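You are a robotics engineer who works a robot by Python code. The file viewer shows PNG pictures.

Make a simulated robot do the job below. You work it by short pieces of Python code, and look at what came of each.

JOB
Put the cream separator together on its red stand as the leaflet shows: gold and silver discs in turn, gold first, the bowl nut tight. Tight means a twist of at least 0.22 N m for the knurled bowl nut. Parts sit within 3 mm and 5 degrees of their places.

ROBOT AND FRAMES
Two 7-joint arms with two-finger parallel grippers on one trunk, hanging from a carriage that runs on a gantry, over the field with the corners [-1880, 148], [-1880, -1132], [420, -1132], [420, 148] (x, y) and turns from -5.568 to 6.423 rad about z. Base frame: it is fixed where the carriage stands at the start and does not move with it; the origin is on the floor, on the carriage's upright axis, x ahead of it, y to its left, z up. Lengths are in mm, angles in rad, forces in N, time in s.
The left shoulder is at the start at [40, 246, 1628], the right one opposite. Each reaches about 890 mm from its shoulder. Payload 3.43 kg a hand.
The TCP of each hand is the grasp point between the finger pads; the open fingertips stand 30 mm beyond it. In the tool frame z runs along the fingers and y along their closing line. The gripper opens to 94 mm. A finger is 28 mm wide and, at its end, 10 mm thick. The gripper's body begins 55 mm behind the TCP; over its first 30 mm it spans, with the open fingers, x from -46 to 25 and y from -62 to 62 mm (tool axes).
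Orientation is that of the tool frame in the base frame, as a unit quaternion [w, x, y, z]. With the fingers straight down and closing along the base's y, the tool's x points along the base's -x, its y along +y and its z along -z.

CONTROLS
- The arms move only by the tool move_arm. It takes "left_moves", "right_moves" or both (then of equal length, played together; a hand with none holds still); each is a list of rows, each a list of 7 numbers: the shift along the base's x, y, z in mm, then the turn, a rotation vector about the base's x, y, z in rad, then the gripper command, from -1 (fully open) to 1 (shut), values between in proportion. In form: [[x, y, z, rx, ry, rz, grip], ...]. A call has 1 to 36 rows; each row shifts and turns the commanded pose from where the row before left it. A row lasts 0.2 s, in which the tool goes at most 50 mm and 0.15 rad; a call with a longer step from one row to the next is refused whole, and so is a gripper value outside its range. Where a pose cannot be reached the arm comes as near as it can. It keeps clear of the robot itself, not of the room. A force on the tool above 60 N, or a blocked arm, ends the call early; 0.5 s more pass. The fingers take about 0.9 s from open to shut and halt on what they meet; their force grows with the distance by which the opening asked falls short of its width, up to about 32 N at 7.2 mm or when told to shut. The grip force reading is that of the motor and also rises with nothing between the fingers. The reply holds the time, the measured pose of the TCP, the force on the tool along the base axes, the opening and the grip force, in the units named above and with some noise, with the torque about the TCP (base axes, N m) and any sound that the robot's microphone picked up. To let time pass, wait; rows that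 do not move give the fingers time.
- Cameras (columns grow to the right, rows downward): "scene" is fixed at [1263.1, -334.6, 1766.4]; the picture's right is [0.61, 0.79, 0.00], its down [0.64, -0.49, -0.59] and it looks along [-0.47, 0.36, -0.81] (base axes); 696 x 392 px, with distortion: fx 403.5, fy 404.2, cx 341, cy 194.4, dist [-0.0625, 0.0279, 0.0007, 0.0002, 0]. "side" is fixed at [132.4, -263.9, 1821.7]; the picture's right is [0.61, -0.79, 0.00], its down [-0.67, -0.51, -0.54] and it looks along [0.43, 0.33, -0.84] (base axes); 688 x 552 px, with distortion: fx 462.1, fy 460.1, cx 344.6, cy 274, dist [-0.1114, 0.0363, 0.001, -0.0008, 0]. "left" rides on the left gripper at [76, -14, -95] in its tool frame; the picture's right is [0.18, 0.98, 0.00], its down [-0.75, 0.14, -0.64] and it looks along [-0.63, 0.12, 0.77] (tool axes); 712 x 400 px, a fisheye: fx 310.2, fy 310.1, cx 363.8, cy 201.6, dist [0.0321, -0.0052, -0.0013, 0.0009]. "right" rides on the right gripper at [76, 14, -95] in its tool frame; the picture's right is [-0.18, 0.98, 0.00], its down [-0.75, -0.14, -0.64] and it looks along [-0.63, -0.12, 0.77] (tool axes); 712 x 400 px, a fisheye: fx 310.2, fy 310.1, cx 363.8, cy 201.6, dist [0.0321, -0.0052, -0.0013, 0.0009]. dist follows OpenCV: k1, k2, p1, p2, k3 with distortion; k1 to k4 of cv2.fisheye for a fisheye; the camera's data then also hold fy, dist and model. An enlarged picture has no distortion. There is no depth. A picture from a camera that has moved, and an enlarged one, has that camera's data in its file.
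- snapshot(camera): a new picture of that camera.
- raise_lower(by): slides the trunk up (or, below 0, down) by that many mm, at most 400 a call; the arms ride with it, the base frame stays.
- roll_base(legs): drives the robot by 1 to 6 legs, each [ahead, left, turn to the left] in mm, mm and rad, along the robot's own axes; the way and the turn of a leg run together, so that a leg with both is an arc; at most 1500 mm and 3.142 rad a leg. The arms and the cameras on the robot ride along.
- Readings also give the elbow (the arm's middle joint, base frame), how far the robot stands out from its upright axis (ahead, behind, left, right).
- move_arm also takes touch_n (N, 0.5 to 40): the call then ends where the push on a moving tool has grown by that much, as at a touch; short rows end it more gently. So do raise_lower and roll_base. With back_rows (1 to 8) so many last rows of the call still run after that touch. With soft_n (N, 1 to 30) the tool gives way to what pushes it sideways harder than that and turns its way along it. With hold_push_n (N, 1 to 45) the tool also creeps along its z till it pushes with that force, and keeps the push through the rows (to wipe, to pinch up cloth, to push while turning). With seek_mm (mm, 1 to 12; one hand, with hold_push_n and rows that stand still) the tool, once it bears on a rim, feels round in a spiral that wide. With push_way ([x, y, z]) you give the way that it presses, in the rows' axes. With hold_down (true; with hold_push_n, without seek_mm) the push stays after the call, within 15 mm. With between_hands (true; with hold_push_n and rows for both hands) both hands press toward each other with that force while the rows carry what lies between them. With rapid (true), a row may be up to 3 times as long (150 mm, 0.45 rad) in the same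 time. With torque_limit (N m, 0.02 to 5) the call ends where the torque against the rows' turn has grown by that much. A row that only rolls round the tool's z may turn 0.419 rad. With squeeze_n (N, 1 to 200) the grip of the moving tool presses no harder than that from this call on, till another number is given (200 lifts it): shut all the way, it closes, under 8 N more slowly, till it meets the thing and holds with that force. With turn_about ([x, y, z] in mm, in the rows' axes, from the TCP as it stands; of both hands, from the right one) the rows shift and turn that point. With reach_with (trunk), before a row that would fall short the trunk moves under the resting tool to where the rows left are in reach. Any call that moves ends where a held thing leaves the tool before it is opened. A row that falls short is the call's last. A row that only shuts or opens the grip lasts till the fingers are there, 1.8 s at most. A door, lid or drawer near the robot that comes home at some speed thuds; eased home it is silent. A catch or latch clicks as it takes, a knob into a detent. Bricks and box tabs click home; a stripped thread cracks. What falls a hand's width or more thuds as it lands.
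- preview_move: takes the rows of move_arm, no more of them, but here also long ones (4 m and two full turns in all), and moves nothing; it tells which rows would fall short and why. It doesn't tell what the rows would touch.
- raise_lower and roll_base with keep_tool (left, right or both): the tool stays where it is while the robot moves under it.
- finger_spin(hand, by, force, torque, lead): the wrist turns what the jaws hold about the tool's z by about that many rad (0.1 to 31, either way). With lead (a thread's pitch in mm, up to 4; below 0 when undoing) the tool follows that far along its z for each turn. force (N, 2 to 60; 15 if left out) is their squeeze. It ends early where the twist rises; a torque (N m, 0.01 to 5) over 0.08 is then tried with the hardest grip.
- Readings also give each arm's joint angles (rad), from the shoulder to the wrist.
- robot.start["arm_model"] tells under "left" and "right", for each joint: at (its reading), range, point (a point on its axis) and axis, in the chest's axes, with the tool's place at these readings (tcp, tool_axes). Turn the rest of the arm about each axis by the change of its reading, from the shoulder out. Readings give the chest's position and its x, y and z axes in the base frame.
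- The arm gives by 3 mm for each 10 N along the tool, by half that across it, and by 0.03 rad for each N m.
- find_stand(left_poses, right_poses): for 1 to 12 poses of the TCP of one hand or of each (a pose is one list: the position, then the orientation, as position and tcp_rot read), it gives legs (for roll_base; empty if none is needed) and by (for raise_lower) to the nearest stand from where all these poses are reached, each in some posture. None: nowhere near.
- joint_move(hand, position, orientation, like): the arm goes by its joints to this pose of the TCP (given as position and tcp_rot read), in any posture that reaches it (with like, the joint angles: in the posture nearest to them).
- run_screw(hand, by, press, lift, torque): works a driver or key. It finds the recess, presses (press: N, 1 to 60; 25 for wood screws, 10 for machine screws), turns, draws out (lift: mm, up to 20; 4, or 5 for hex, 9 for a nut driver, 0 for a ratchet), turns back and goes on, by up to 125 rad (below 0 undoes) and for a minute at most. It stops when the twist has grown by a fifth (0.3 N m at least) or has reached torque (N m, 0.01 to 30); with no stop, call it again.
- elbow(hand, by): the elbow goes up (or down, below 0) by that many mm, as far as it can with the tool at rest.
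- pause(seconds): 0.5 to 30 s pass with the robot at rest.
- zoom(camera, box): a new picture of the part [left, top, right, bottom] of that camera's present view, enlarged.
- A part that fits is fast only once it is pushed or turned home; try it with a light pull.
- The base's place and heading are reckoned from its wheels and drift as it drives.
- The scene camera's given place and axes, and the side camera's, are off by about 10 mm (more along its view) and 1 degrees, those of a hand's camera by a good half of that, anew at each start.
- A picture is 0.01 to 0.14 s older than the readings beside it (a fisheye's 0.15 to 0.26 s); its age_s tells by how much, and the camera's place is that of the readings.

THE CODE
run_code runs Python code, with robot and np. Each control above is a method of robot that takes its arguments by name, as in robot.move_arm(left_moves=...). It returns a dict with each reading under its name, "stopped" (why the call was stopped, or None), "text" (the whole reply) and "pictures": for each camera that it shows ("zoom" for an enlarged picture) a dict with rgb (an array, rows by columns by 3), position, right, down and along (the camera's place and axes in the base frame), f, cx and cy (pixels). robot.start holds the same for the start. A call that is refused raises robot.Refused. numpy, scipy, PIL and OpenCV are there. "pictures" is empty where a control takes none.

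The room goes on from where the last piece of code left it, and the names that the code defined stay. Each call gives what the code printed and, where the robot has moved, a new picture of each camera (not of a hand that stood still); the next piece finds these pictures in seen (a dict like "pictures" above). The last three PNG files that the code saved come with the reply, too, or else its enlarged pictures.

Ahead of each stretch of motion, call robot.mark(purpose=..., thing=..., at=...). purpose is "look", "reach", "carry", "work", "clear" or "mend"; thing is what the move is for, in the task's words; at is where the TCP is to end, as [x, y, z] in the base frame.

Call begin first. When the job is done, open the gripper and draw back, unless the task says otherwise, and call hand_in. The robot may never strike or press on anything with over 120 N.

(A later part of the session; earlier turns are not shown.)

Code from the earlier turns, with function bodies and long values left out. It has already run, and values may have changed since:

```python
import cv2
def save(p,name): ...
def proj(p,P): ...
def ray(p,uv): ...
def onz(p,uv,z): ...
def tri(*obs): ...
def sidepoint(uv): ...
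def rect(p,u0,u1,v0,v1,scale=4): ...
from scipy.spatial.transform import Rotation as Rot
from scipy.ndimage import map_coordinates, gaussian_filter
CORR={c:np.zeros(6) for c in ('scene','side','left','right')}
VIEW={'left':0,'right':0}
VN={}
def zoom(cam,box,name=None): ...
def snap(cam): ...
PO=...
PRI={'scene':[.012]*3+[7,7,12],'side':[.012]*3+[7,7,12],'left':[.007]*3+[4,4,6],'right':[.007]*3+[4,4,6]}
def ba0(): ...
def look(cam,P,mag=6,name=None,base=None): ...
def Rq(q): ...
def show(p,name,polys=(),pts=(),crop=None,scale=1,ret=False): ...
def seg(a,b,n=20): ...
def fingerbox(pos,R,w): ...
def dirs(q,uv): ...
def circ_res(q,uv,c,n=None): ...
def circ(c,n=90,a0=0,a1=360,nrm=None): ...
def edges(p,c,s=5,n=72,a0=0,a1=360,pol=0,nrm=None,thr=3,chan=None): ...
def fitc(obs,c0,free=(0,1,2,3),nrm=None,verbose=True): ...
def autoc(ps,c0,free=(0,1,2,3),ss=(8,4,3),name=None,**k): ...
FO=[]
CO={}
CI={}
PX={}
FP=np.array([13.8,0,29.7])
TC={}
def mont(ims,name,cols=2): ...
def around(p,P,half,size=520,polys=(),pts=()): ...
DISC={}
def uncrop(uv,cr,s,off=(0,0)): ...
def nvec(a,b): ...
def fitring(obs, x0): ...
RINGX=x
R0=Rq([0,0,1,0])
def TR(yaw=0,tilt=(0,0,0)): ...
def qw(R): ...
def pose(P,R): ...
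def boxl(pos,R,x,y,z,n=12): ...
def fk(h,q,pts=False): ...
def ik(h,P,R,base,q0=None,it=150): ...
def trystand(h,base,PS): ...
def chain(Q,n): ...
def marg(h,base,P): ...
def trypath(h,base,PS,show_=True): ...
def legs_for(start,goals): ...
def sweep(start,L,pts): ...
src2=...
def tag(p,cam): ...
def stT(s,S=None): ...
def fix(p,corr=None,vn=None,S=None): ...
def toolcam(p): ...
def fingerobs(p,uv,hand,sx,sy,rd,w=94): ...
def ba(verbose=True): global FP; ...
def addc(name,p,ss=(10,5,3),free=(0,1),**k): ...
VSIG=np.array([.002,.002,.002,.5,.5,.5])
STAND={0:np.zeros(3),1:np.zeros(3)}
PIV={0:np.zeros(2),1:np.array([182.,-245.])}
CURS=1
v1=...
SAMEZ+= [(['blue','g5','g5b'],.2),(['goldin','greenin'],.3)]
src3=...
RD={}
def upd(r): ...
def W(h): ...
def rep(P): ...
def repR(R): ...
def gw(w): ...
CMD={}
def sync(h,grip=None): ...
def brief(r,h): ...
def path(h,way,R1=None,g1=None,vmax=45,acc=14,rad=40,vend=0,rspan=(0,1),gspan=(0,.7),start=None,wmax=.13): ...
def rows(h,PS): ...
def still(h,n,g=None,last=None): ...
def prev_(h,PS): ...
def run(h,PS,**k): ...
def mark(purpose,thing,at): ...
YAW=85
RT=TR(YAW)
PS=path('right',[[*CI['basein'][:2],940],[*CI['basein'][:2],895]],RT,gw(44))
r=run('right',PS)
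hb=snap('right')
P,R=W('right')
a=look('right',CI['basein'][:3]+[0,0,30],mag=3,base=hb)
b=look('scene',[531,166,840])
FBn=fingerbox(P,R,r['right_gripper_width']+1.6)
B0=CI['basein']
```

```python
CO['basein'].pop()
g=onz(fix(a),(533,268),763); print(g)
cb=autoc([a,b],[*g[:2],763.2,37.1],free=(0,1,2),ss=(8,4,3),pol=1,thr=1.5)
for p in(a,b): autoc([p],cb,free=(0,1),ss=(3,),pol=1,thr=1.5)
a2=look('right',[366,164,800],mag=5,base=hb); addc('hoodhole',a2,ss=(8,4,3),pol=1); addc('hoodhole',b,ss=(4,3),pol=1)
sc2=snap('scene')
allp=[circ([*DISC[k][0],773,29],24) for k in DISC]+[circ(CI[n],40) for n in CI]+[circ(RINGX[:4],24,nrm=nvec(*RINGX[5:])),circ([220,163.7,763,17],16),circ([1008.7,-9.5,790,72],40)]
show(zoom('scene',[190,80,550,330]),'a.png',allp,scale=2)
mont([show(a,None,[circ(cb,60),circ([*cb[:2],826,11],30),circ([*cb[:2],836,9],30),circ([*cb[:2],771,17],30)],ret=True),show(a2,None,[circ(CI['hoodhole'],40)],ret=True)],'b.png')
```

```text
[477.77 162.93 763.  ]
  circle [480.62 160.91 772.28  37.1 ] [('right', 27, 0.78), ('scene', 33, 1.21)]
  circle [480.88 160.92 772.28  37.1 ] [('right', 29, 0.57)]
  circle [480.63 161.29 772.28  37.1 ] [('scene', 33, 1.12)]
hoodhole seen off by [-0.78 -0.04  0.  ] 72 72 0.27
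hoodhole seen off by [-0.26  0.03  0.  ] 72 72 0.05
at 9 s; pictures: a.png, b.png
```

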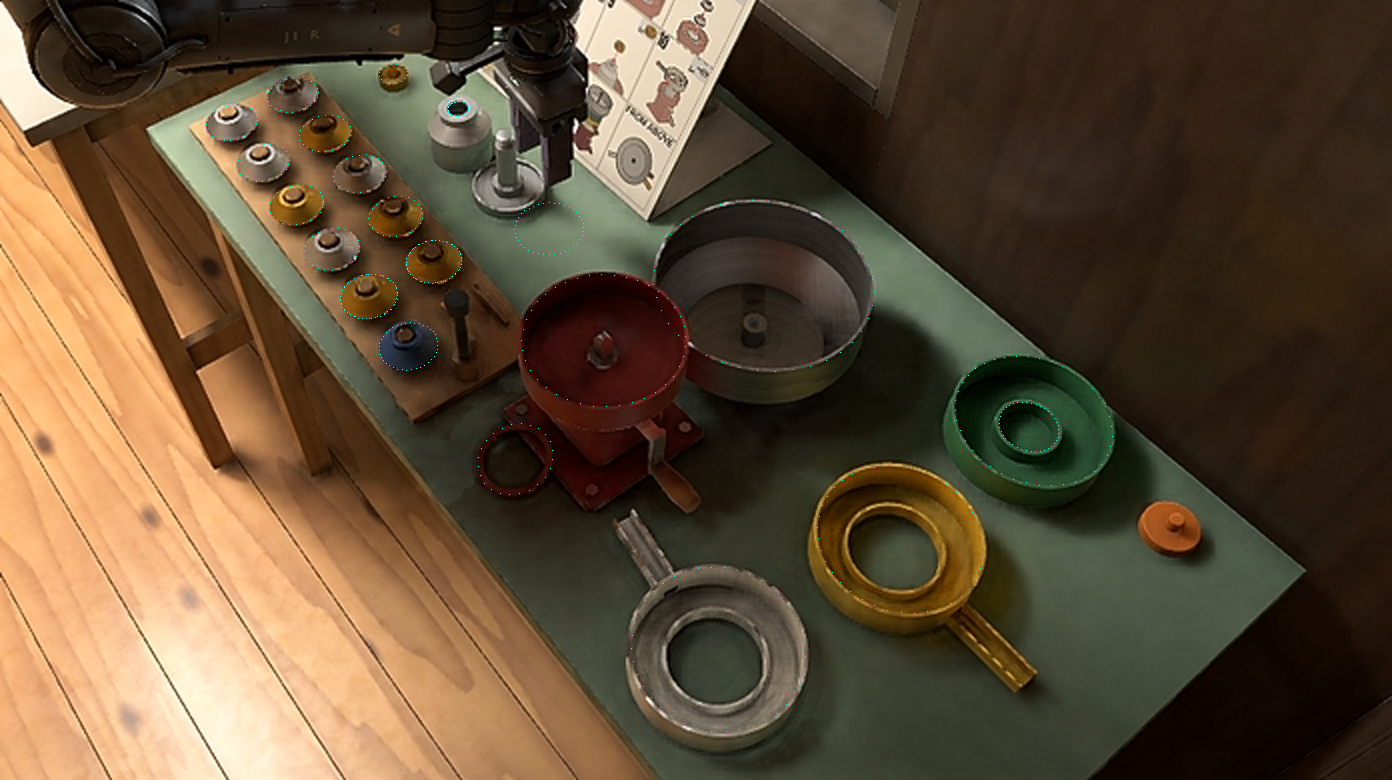

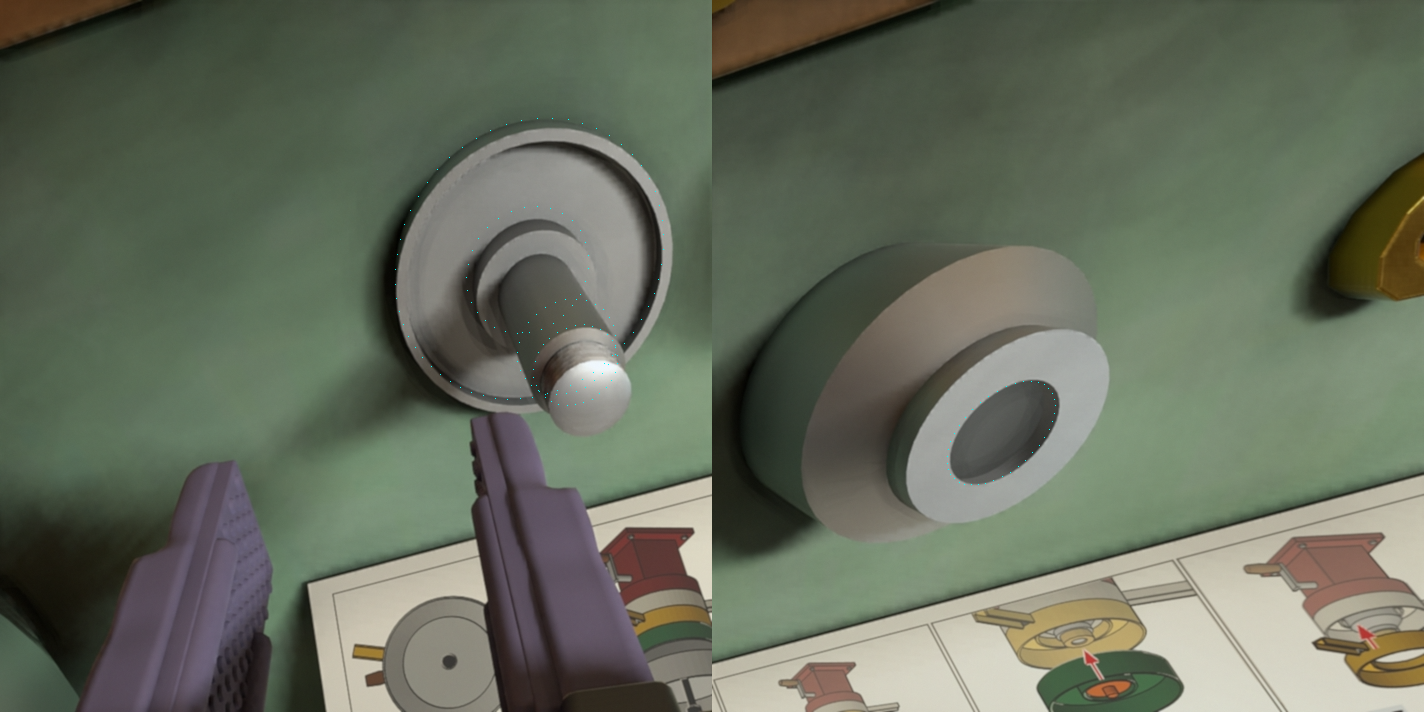

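```python
c=fitc([(a,np.array([(658,245),(552,141),(500,398),(404,290),(470,166),(620,165.)]))],[478,163,763.2,37.1],free=(0,1))
cb=autoc([a,b],c,free=(0,1,2),ss=(4,3),pol=1,thr=1.5,name='base2')
for p in(a,b): autoc([p],cb,free=(0,1),ss=(3,),pol=1,thr=1.5)
SAMEZ.append((['basein','base2'],.1))
ba()
cb=CI['base2']
L=[circ(cb,60),circ([*cb[:2],826,11],30),circ([*cb[:2],837,9],30),circ([*cb[:2],769,17],30)]
mont([around(a,[*cb[:2],790],55,700,L),around(b,[*cb[:2],790],60,700,L)],'b.png')
```

```text
circle [479.45 167.77 763.2   37.1 ] [('right', 6, 0.61)]
  circle [478.85 168.01 763.29  37.1 ] [('right', 61, 0.13), ('scene', 22, 1.38)]
  circle [478.84 168.02 763.29  37.1 ] [('right', 59, 0.12)]
  circle [478.3  167.67 763.29  37.1 ] [('scene', 22, 1.2)]
scene [-0.43  0.36  0.24] [4.17 3.39 1.41] sd [1.41 1.25 1.32]
side [-0.55 -0.23  0.15] [ 0.99  5.03 -0.71] sd [1.1  0.95 1.12]
left [-0.14  0.65 -0.2 ] [-6.48 -2.08  1.46] sd [0.36 0.43 0.62]
right [-0.72  0.43  0.26] [  1.06   0.54 -11.09] sd [0.29 0.38 0.63]
finger [13.66  0.73 29.7 ] cost 414.4 stands {1: [-0.91, 0.2, 0.02]}
right [ 384.8  178.2 1274.4] [-0.05 -0.01  0.01] [-0.14  0.47 -0.87]
right [509.5  89.8 987.6] [ 0.03  0.01 -0.  ] [ 0.2  -0.28  0.41]
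left [ 445.9  282.3 1176.5] [ 0.02  0.01 -0.03] [-0.33 -0.18  0.23]
right [509.4  89.8 987.7] [-0.01 -0.02  0.  ] [-0.06  0.02  0.08]
right [ 442.4 -155.7 1275.7] [-0.04  0.03  0.02] [-0.07  0.02 -0.19]
standin [759.57  62.87 894.48  71.79] sd [0.48 0.44 0.69] [0.17, 0.16, 0.21, 0.21, 0.29]
basein [531.   165.61 763.77  37.08] sd [0.44 0.4  0.76] [0.27, 0.34, 0.26, 0.25, 0.25]
tank [773.1  244.53 849.6  104.62] sd [0.53 0.53 0.75] [0.41, 0.2, 0.15, 0.79, 0.27]
blue [577.77 -41.38 772.9   29.05] sd [0.46 0.38 0.74] [0.2, 0.22, 0.27, 0.35, 0.23]
g5 [501.47  38.6  773.06  28.95] sd [0.43 0.37 0.73] [0.35, 0.54, 0.63, 0.64, 0.56]
g5b [499.93 -39.31 773.13  29.05] sd [0.46 0.38 0.74] [0.27, 0.71, 0.39, 0.28, 0.2]
hoodhole [366.67 164.25 815.72  11.56] sd [0.47 0.44 0.75] [0.14, 0.09, 0.08, 0.11]
goldin [1029.28  182.95  790.63   72.  ] sd [0.76 0.75 0.87] [0.22, 0.11, 0.26]
greenin [1018.69  371.13  790.34   72.03] sd [0.8  0.84 0.9 ] [0.13, 0.11, 0.43]
greenring [1018.63  371.13  776.12   27.8 ] sd [0.81 0.85 0.92] [0.17, 0.15, 0.14]
base2 [478.73 167.76 763.82  36.85] sd [0.54 0.45 0.77] [0.16, 1.23]
crop right (341, 112, 712, 525) 1.7
crop scene (193, 96, 406, 309) 3.29
at 9 s; pictures: b.png
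```

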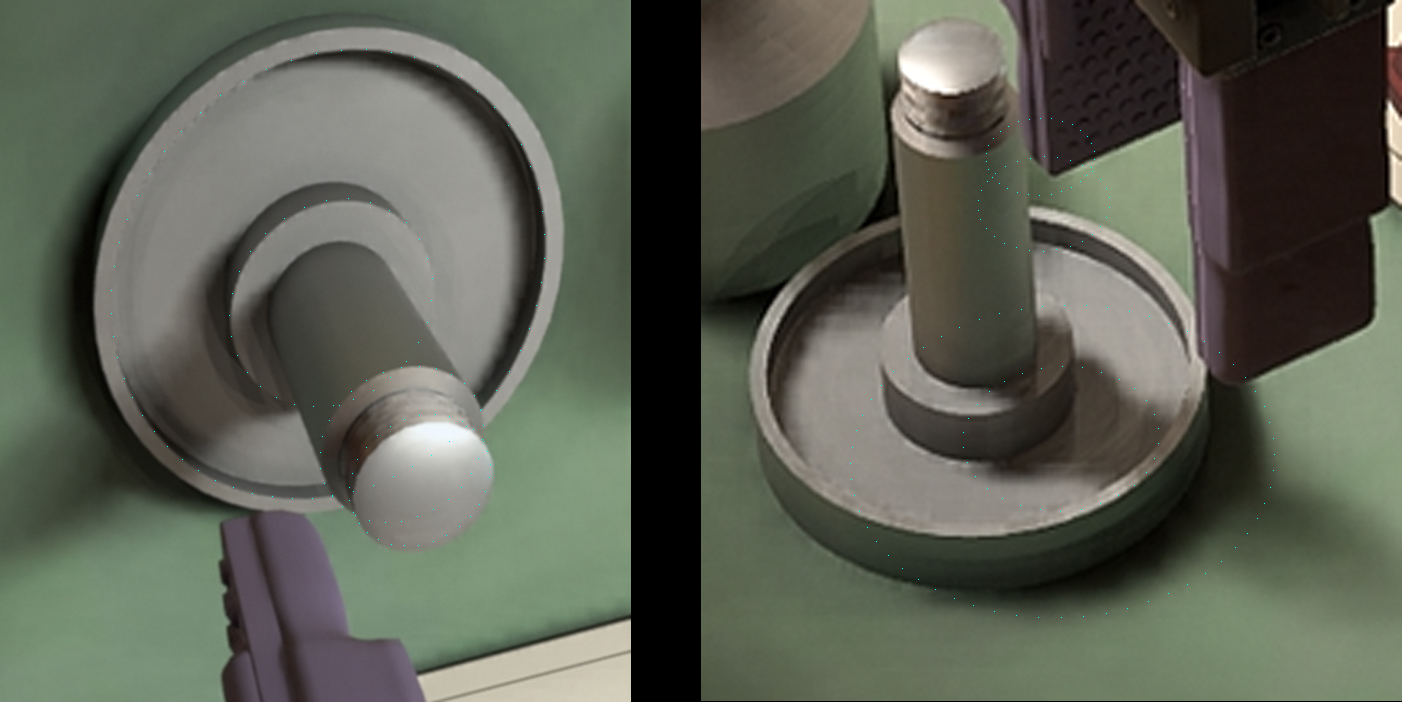

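```python
CO.pop('base2'); CI.pop('base2'); SAMEZ.pop()
hb=snap('right')
a=look('right',[460,168,790],mag=3.5,base=hb); b=look('scene',[460,168,800]); print(a['age_s'],b['age_s'],a['view'])
L=[circ(cb,60)]
mont([show(a,None,L,ret=True),show(b,None,L,ret=True)],'b.png')
```

```text
0.211 0.045 ('right', (np.float64(509.4), np.float64(89.8), np.float64(987.7), np.float64(0.1759), np.float64(0.617), np.float64(-0.767)))
at 9 s; pictures: b.png
```

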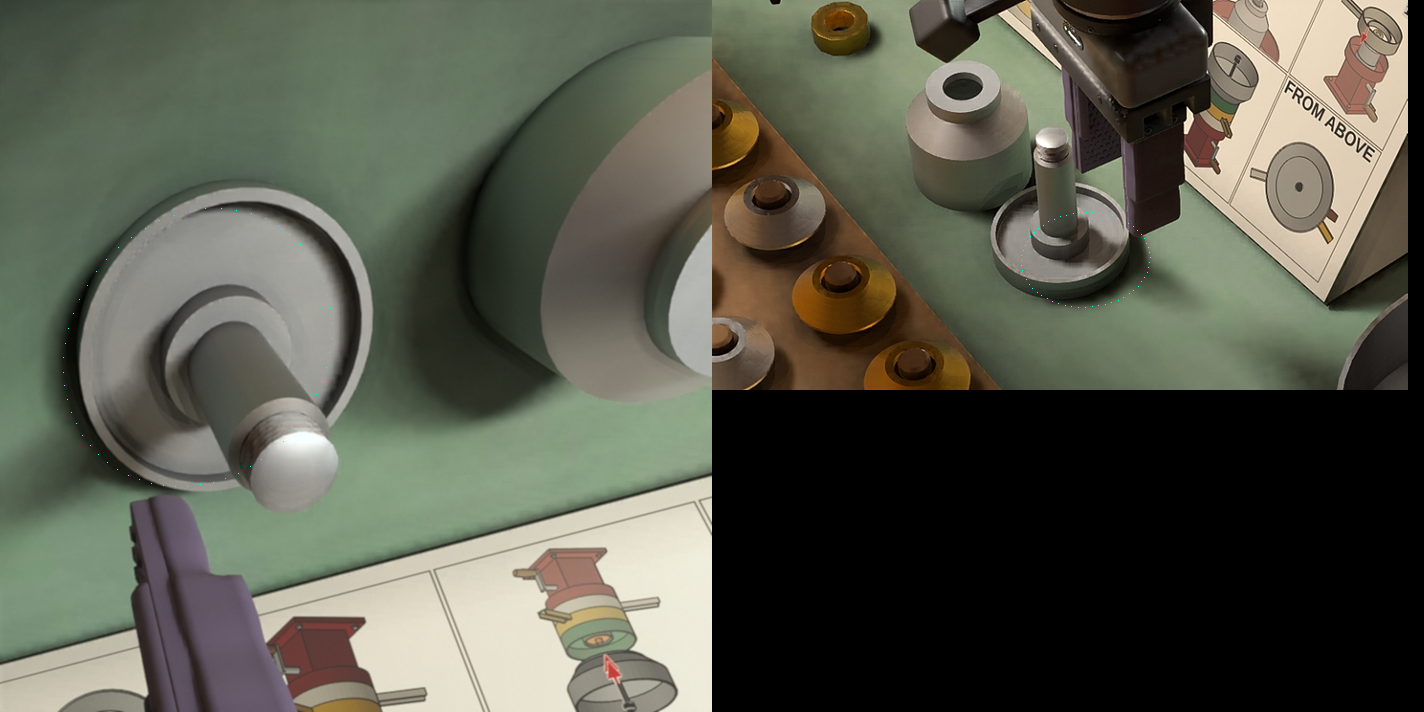

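```python
r=upd(robot.pause(seconds=0.5)); brief(r,'right')
hb=snap('right')
a=look('right',[458,168,790],mag=3.5,base=hb); b=look('scene',[458,168,800])
g=onz(fix(b),(1060-712,234),763.5); print(g)
cb=autoc([b],[*g[:2],763.6,37.1],free=(0,1),ss=(6,4,3),pol=1,thr=1.5)
cb2=autoc([a],cb,free=(0,1),ss=(6,4,3),pol=1,thr=1.5)
L=[circ(cb,60),circ([*cb[:2],826,11],30),circ([*cb[:2],837,9],30)]
mont([show(a,None,L,ret=True),show(b,None,L,ret=True)],'b.png')
```

```text
t 9.7 stop None | P [530.2 165.3 893.7] yaw 84.7 tilt [0.003, -0.0] F [-0.2, -0.9, -0.5] T [0.0, -0.03, -0.01] w 44.4 0.2 q [0.065, 0.019, 0.147, 1.391, -0.093, -1.457, -0.066]
[451.61 169.16 763.5 ]
  circle [451.79 168.58 763.6   37.1 ] [('scene', 62, 0.1)]
  circle [451.6  169.04 763.6   37.1 ] [('right', 65, 0.37)]
at 10 s; pictures: scene, side, b.png
```

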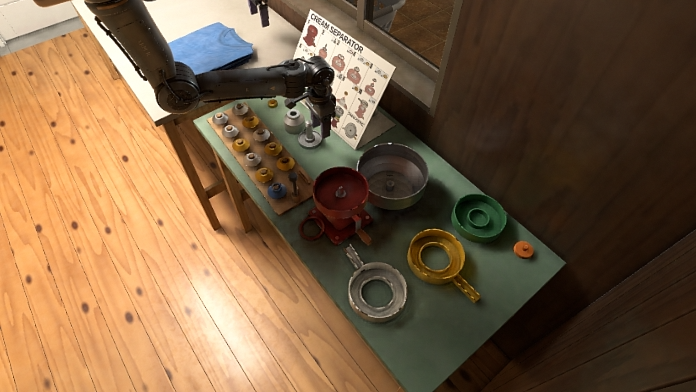

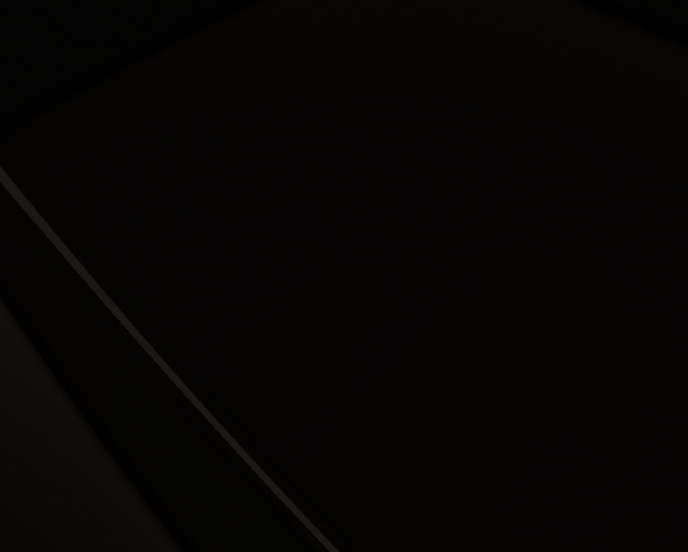

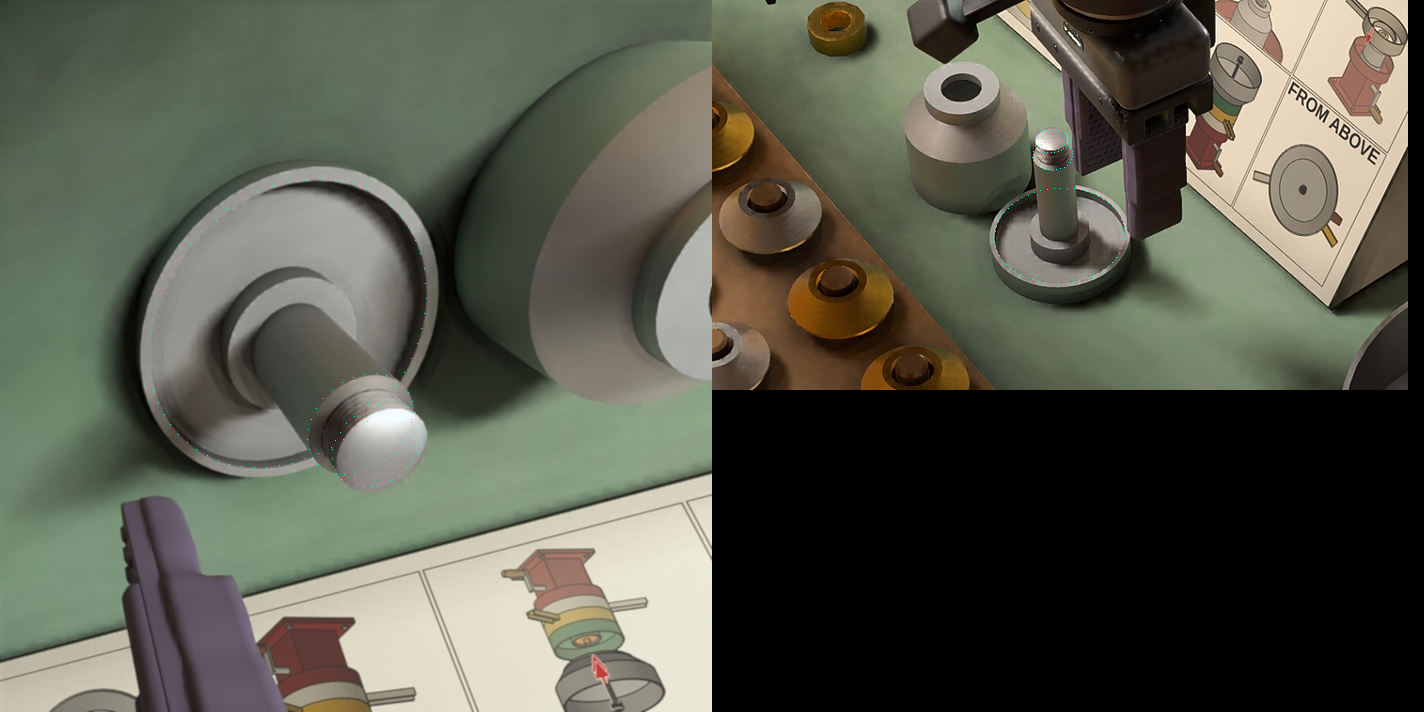

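```python
cb=autoc([a,b],cb,ss=(3,),pol=1,thr=1.5,name='base2'); SAMEZ.append((['basein','base2'],.1)); ba(False); cb=CI['base2'].copy(); print(cb)
mark('reach','bowl base',[*cb[:2],828])
PS=path('right',[[cb[0]+8,cb[1],892,25],[*cb[:2],872]],RT); r=run('right',PS)
b=look('scene',[*cb[:2],800]); c=autoc([b],cb,free=(0,1),ss=(4,3),pol=1,thr=1.5)
hb=snap('right'); a=look('right',[*cb[:2],790],mag=3.5,base=hb); c2=autoc([a],cb,free=(0,1),ss=(6,4,3),pol=1,thr=1.5)
P,R=W('right')
mont([show(a,None,[circ(cb,60),circ([*cb[:2],837,9],30)]+fingerbox(P,R,46),ret=True),show(b,None,[circ(cb,60)]+fingerbox(P,R,46),ret=True)],'b.png')
```

```text
circle [451.47 169.12 763.11  37.08] [('right', 64, 0.16), ('scene', 62, 0.37)]
[451.81 168.68 763.27  37.1 ]
t 11.0 stop None | P [451.8 167.8 870.8] yaw 84.6 tilt [0.003, -0.0] F [-0.7, -0.2, -0.1] T [-0.06, -0.04, 0.02] w 44.4 0.0 q [0.054, -0.003, -0.052, 1.346, -0.003, -1.4, 0.047]
    ["right joints allow a turn about the tool's z of: [1.745, -5.585]"]
  circle [451.7  168.62 763.27  37.1 ] [('scene', 63, 0.1)]
  circle [451.28 168.23 763.27  37.1 ] [('right', 63, 0.38)]
at 11 s; pictures: scene, right, side, b.png
```

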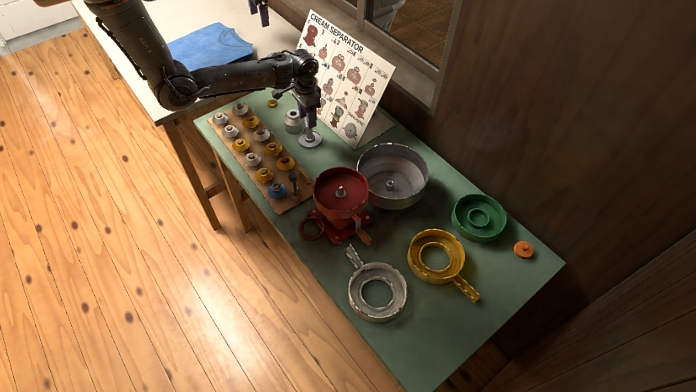

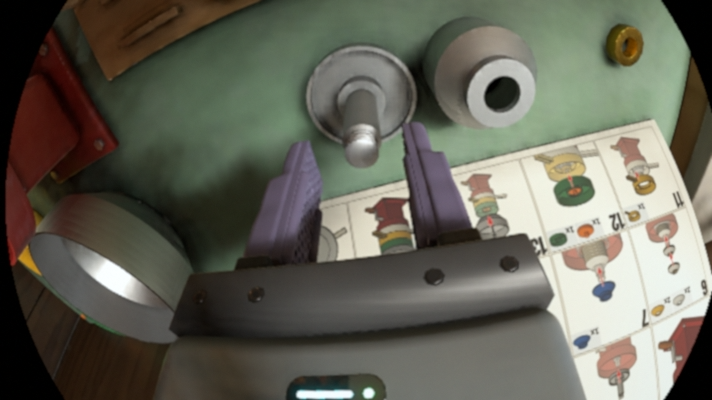

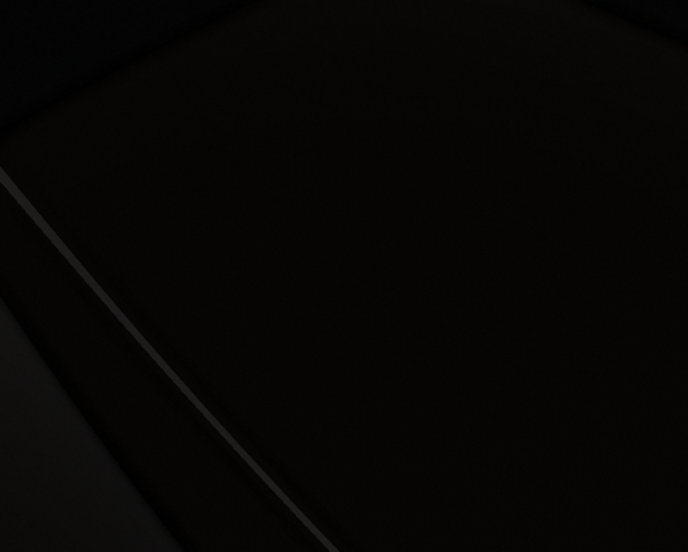

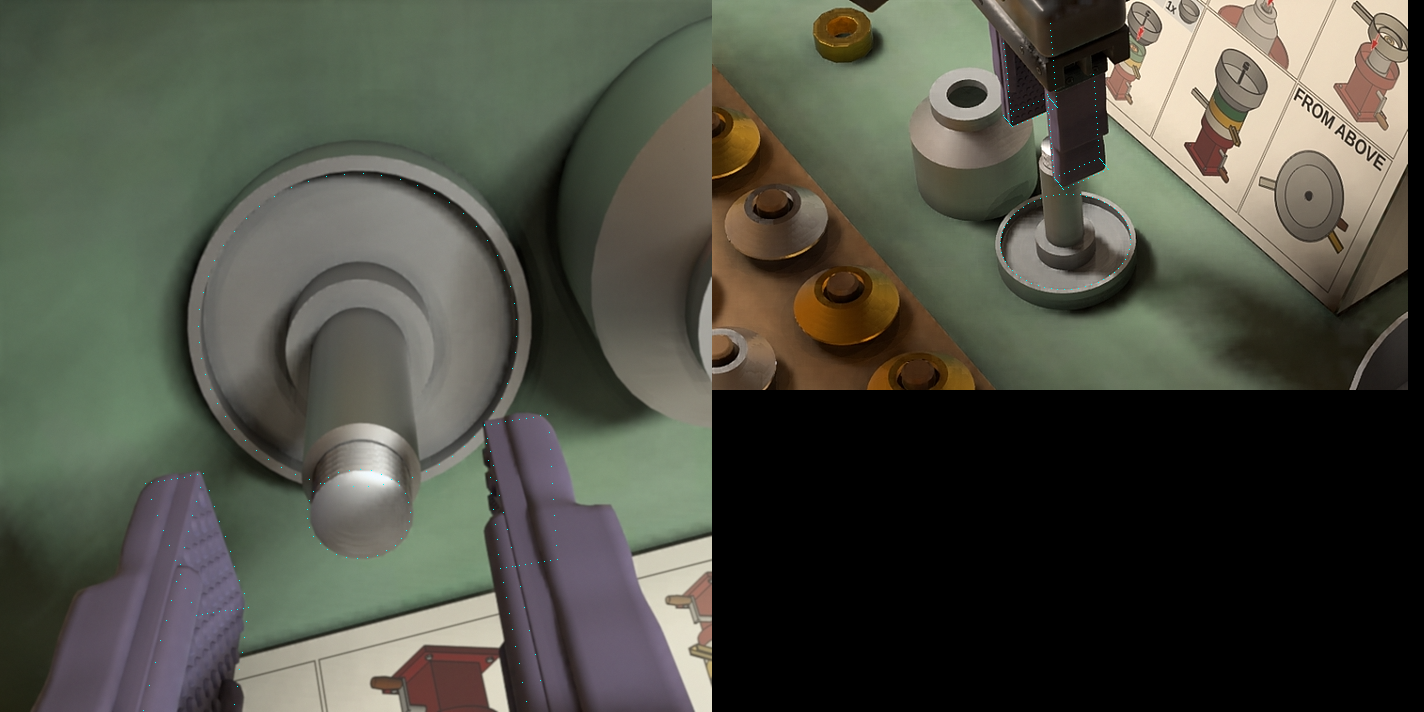

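```python
CO['base2']+= [(a,edges(a,c2,3,pol=1,thr=1.5))]
for h,s in(('right',1),('left',-1)):
    hz=np.array([-76,-14.*s,0])/77.28; al=hz*.6417+[0,0,.7669]; al/=np.linalg.norm(al); ri=np.array([-14.*s,76,0])/77.28
    TC[h]=dict(position=np.array([76,14.*s,-95]),right=ri,down=np.cross(al,ri),along=al)
src4='''
LOG=[]
def campose(h,p):
    Rc=np.stack([p['right'],p['down'],p['along']],1); Rm=np.stack([TC[h][k] for k in('right','down','along')],1)
    R=Rot.from_matrix(Rc@Rm.T); return np.array(p['position'])-R.apply(TC[h]['position']),R
CP={}
def upd(r):
    for k,v in r.items():
        if k not in('pictures','text'): RD[k]=v
    for h in('left','right'):
        if h+'_position' not in r: continue
        p=r['pictures'].get(h) or robot.snapshot(camera=h)['pictures'][h]
        HB[h]=tag(p,h); CP[h]=campose(h,p); R=CP[h][1]
        LOG.append((h,R.inv().apply(np.array(r[h+'_position'])-CP[h][0]),(R.inv()*Rq(r[h+'_tcp_rot'])).as_rotvec()))
    return r
HB={}
def W(h):
    Rs,ts=stT(CURS); return Rs@CP[h][0]+ts, Rot.from_matrix(Rs)*CP[h][1]
def run(h,PS,resync=True,**k):
    r=upd(robot.move_arm(**{h+'_moves':rows(h,PS)},**k))
    CMD[h]=list(PS[-1]); P,R=W(h); e=P-CMD[h][0]
    print('err',e.round(2),((R*CMD[h][1].inv()).as_rotvec()*57.3).round(2),end=' ')
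    if resync or r['stopped']: sync(h)
    brief(r,h); return r
'''
exec(src4)
CP['right']=campose('right',hb); print(W('right')[0],(W('right')[1]*RT.inv()).as_rotvec()*57.3); sync('right')
PS=path('right',[[451.6,168.5,828]],RT); PS+=still('right',1,1,PS[-1])
r=run('right',PS)
GB=W('right'); print(GB[0]-cb[:3])
```

```text
[452.21 166.6  871.15] [-0.03  0.03 -0.56]
err [-0.28  1.51 -0.63] [-0.1 -0.   0.4] t 12.9 stop None | P [451.3 170.  827.4] yaw 85.4 tilt [-0.0, 0.002] F [0.3, -0.5, -0.1] T [-0.01, -0.09, 0.01] w 21.2 32.3 q [0.11, -0.003, -0.059, 1.15, -0.009, -1.262, 0.04]
    ["right joints allow a turn about the tool's z of: [1.222, -5.585]"]
[-0.49  1.34 64.09]
at 13 s; pictures: scene, right, side
```

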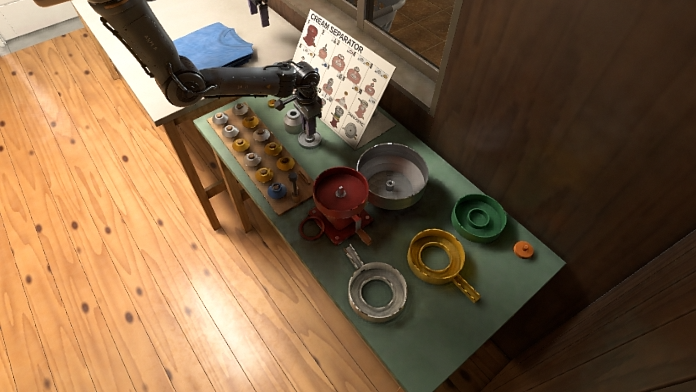

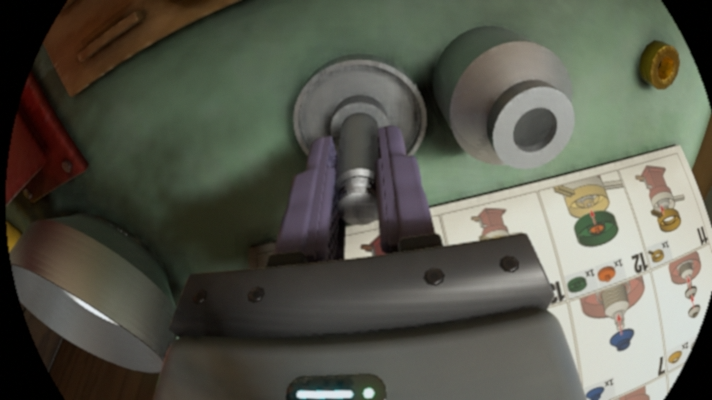

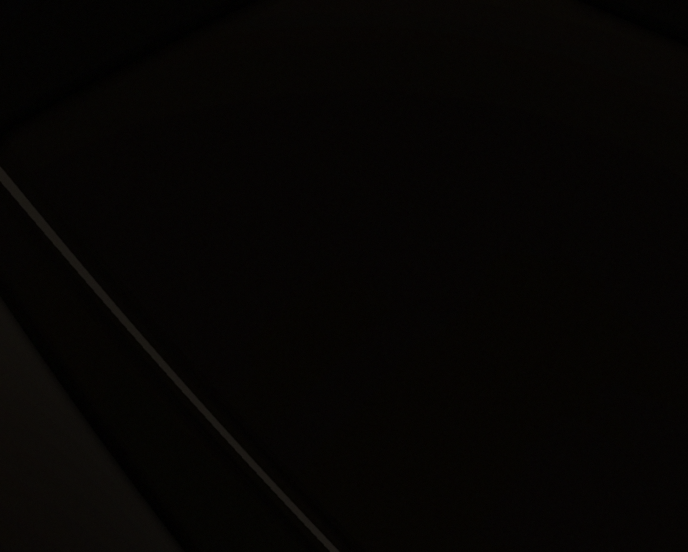

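```python
src5='''
def run(h,PS,resync=False,**k):
    r=upd(robot.move_arm(**{h+'_moves':rows(h,PS)},**k))
    CMD[h]=list(PS[-1]); P,R=W(h); e=P-CMD[h][0]
    print('err',e.round(2),((R*CMD[h][1].inv()).as_rotvec()*57.3).round(2),end=' ')
    if resync or r['stopped']: sync(h)
    brief(r,h); return r
def hl(P,mag=4,h='right'): return look(h,P,mag=mag,base=HB[h])
def inhand(h,c):
    P,R=W(h); return R.inv().apply(np.array(c[:3])-P)
def fromhand(h,o):
    P,R=W(h); return P+R.apply(o)
'''
exec(src5); print(LOG)
a=hl([*cb[:2],770],4); c=autoc([a],cb,free=(0,1),ss=(6,4,3),pol=1,thr=1.5); OB=inhand('right',c); print('in hand',OB)
SC=CI['standin'][:2].copy()
tgt=np.r_[SC,908+13.7]-RT.apply(OB); print(tgt)
mark('carry','bowl base',tgt-[0,0,37])
PS=path('right',[[451.3,170,900,40],[600,118,1005,70],[*tgt[:2],1005,25],tgt],RT); prev_('right',PS)
r=run('right',PS)
c0=np.r_[fromhand('right',OB),37.1]
a=hl([*SC,900],3); b=look('scene',[*SC,920])
c1=autoc([a],c0,free=(0,1),ss=(6,4,3),pol=1,thr=1.5); c2=autoc([b],c0,free=(0,1),ss=(4,3),pol=1,thr=1.5)
s1=autoc([a],CI['standin'],free=(0,1),ss=(6,4,3),pol=1,chan=[1,0,0],thr=1.5)
print('expected',c0,'stand',CI['standin'])
mont([show(a,None,[circ(c1,60),circ(s1,90)],ret=True),show(b,None,[circ(c2,60),circ(CI['standin'],90)],ret=True)],'b.png')
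```

```text
[('left', array([ 1.27, -0.78,  1.02]), array([0., 0., 0.])), ('right', array([-0.48, -0.55,  0.46]), array([-0.,  0., -0.]))]
  circle [450.88 169.62 763.27  37.1 ] [('right', 55, 0.76)]
in hand [ 0.31  0.41 64.1 ]
[760.09  63.16 985.8 ]
preview 14 every row is in reach
err [ 1.99 -1.73 -0.09] [-0.01  0.22 -0.06] t 16.2 stop None | P [762.1  61.4 985.7] yaw 84.9 tilt [0.004, 0.0] F [0.2, -0.1, -1.7] T [-0.06, 0.0, 0.03] w 21.2 32.4 q [0.127, 0.087, 0.792, 1.548, -0.211, -1.705, -0.606]
    ["right joints allow a turn about the tool's z of: [4.712, -3.316]"]
  circle [761.27  61.31 921.61  37.1 ] [('right', 46, 0.33)]
  circle [760.72  63.27 921.61  37.1 ] [('scene', 58, 0.37)]
  circle [760.87  60.5  894.18  71.83] [('right', 46, 0.31)]
expected [761.39  61.15 921.61  37.1 ] stand [759.65  62.88 894.18  71.83]
at 16 s; pictures: scene, right, side, b.png
```

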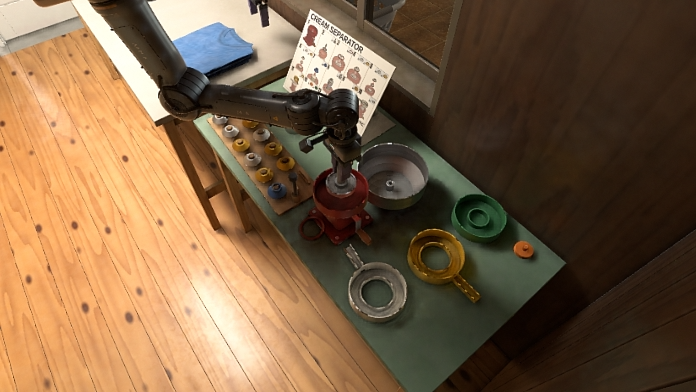

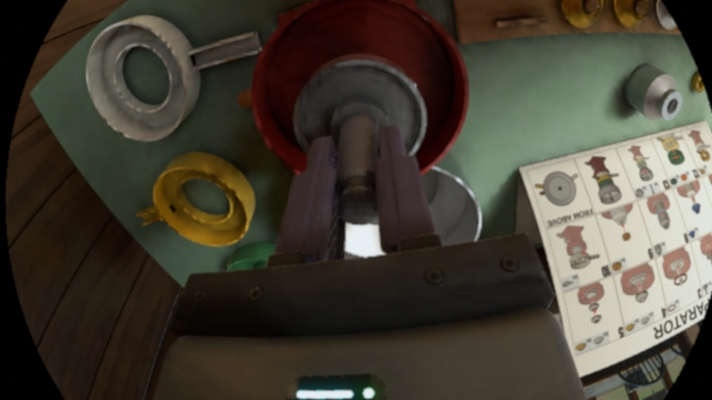

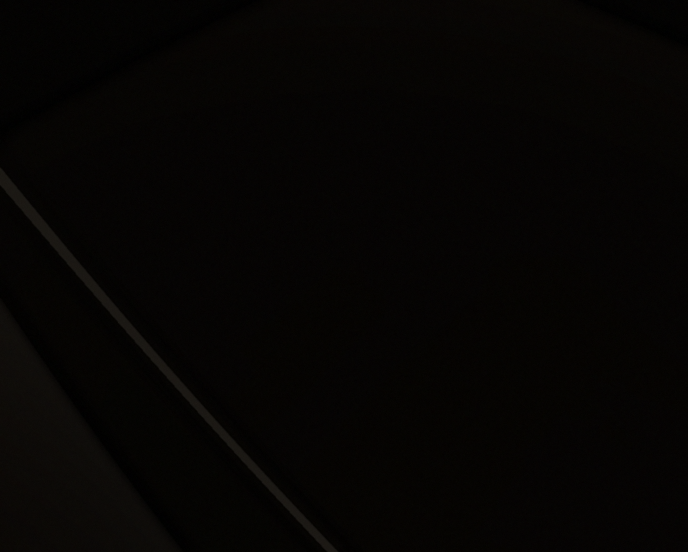

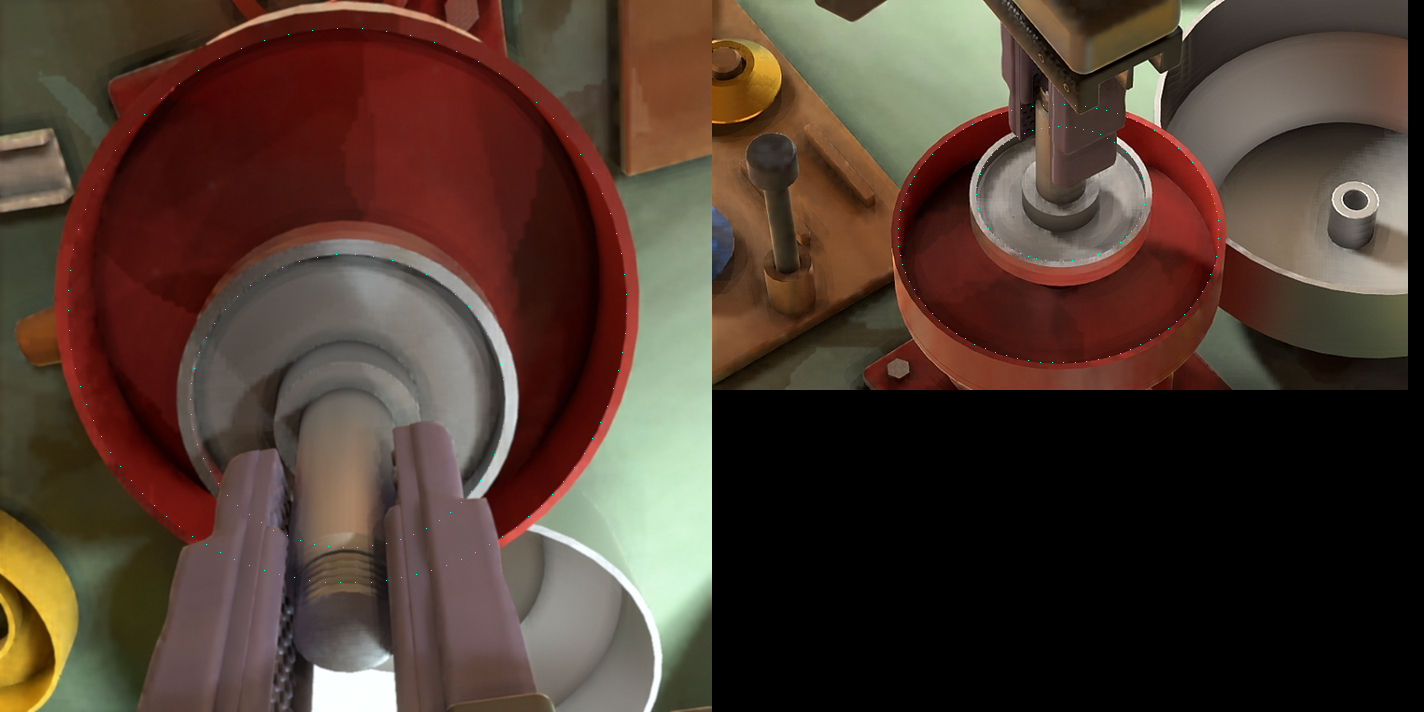

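```python
def line(h,P1,step,R1=None,g=None,start=None):
    P0,Ra,ga=CMD[h] if start is None else start; P1=np.array(P1,float); R1=Ra if R1 is None else R1; rv=(R1*Ra.inv()).as_rotvec()
    n=max(1,int(np.ceil(np.linalg.norm(P1-P0)/step)),int(np.ceil(np.linalg.norm(rv)/.14)))
    return [[P0+(P1-P0)*i/n,Rot.from_rotvec(rv*i/n)*Ra,ga if g is None else g] for i in range(1,n+1)]
P=CMD['right'][0]+[-.6,-.6,-6]
PS=line('right',P,5); PS+=line('right',P-[0,0,34],3.5,start=PS[-1])
XY=P[:2].copy()
r=run('right',PS,touch_n=6)
print('bottom z',fromhand('right',OB)[2]-13.7)
```

```text
err [-0.03 -0.95 25.11] [ 0.29 -0.1  -0.1 ] t 18.1 stop stopped in row 7 (right hand): the force on the tool changed by as much as was asked; the commanded pose now lies on the row's line, as far along as the tool got | P [759.5  61.6 970.9] yaw 84.9 tilt [-0.002, -0.005] F [0.1, 1.1, -0.4] T [0.03, -0.04, -0.04] w 21.2 32.0 q [0.113, 0.086, 0.784, 1.518, -0.208, -1.658, -0.597]
    ["right joints allow a turn about the tool's z of: [4.887, -3.316]", "stopped in row 7 (right hand): the force on the tool changed by as much as was asked; the commanded pose now lies on the row's line, as far along as the tool got"]
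bottom z 893.1131722326542
at 18 s; pictures: scene, right, side
```

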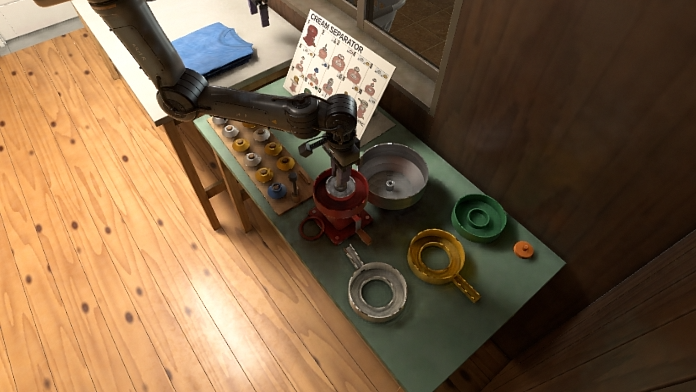

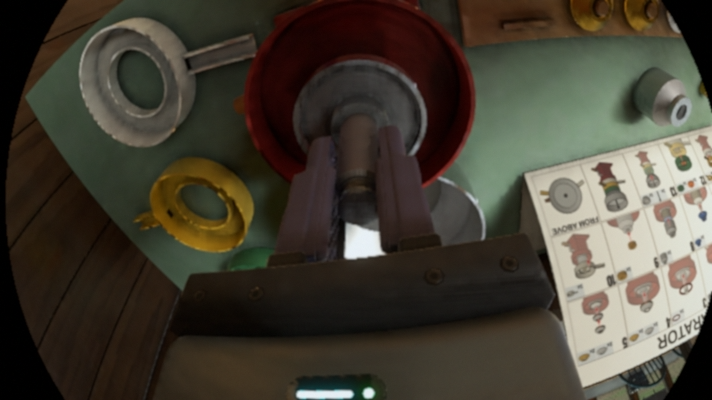

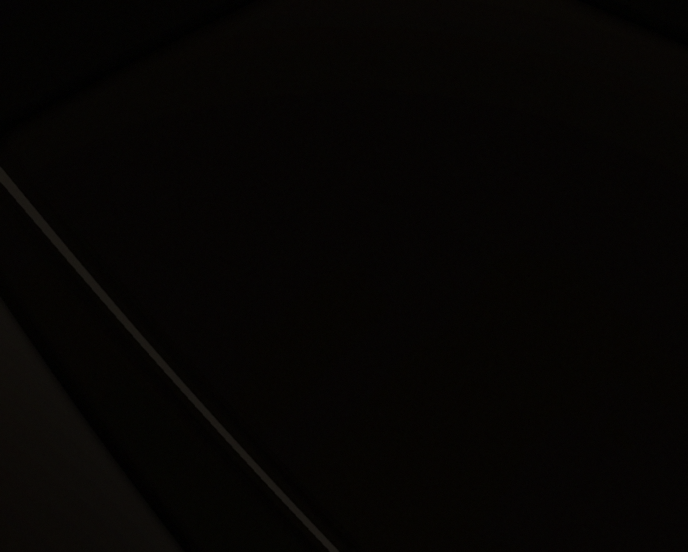

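```python
CMD['right']=[np.r_[XY,W('right')[0][2]],RT,1]
mark('work','bowl base',[*XY,948.5])
def turn(h,deg,step=2.,start=None):
    P,R,g=CMD[h] if start is None else start; n=int(np.ceil(abs(deg)/step))
    return [[P,Rot.from_euler('z',deg*i/n,degrees=True)*R,g] for i in range(1,n+1)]
r=run('right',still('right',1)+turn('right',14,2),hold_push_n=5,torque_limit=0.15)
print('bottom z',fromhand('right',OB)[2]-13.7)
```

```text
err [ 0.68  0.64 -0.03] [ 0.36  0.07 -0.63] t 20.3 stop None | P [760.2  63.2 970.9] yaw 98.4 tilt [0.001, -0.006] F [-0.4, 1.7, 3.7] T [0.08, -0.06, -0.02] w 21.2 31.9 q [0.124, 0.082, 0.815, 1.515, -0.319, -1.662, -0.752]
    ["right joints allow a turn about the tool's z of: [5.061, -3.142]"]
bottom z 893.0856725385095
at 20 s; pictures: scene, right, side
```

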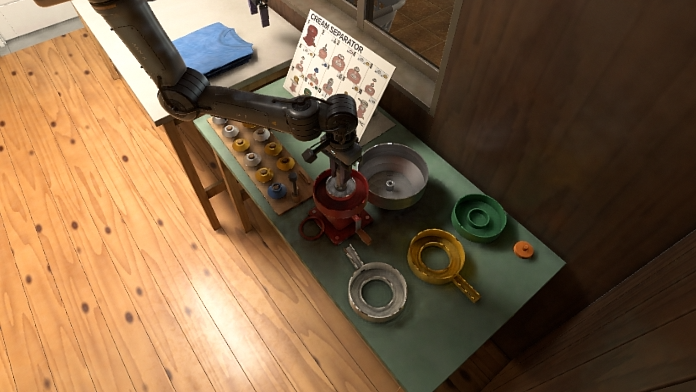

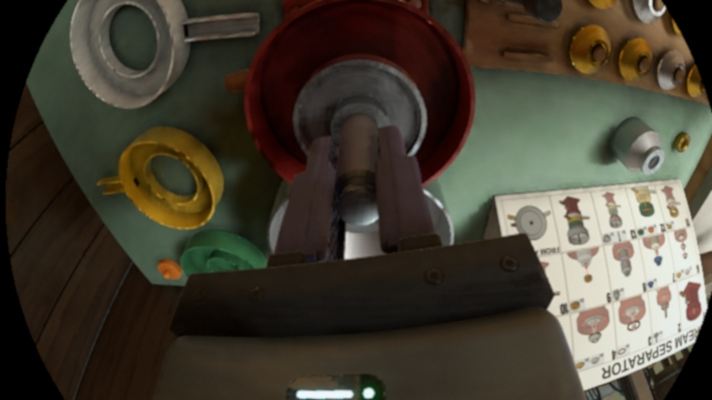

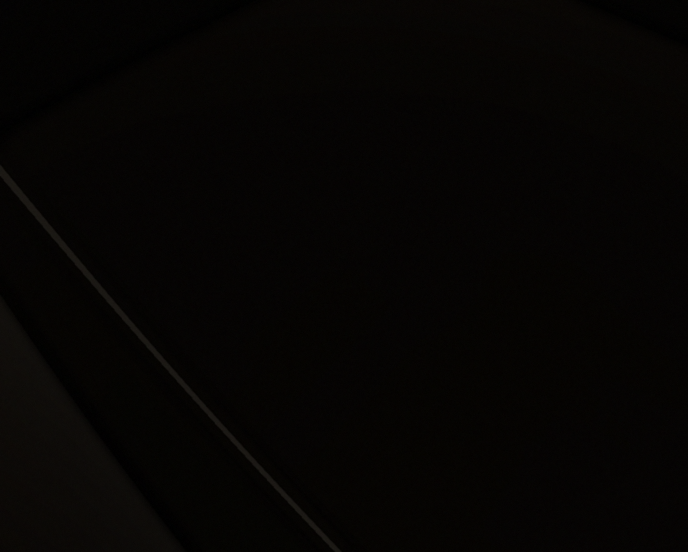

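```python
r=run('right',turn('right',40,2.2),hold_push_n=5,torque_limit=0.12)
print('bottom z',fromhand('right',OB)[2]-13.7)
```

```text
err [1.66 0.51 0.85] [ 0.09  0.08 -0.05] t 24.6 stop None | P [761.2  63.1 971.8] yaw 138.9 tilt [0.001, -0.002] F [0.9, 0.4, 4.6] T [0.11, -0.05, -0.01] w 21.2 32.6 q [0.155, 0.094, 0.887, 1.478, -0.649, -1.67, -1.206]
    ["right joints allow a turn about the tool's z of: [5.76, -2.443]"]
bottom z 893.9681621886773
at 25 s; pictures: scene, right, side
```

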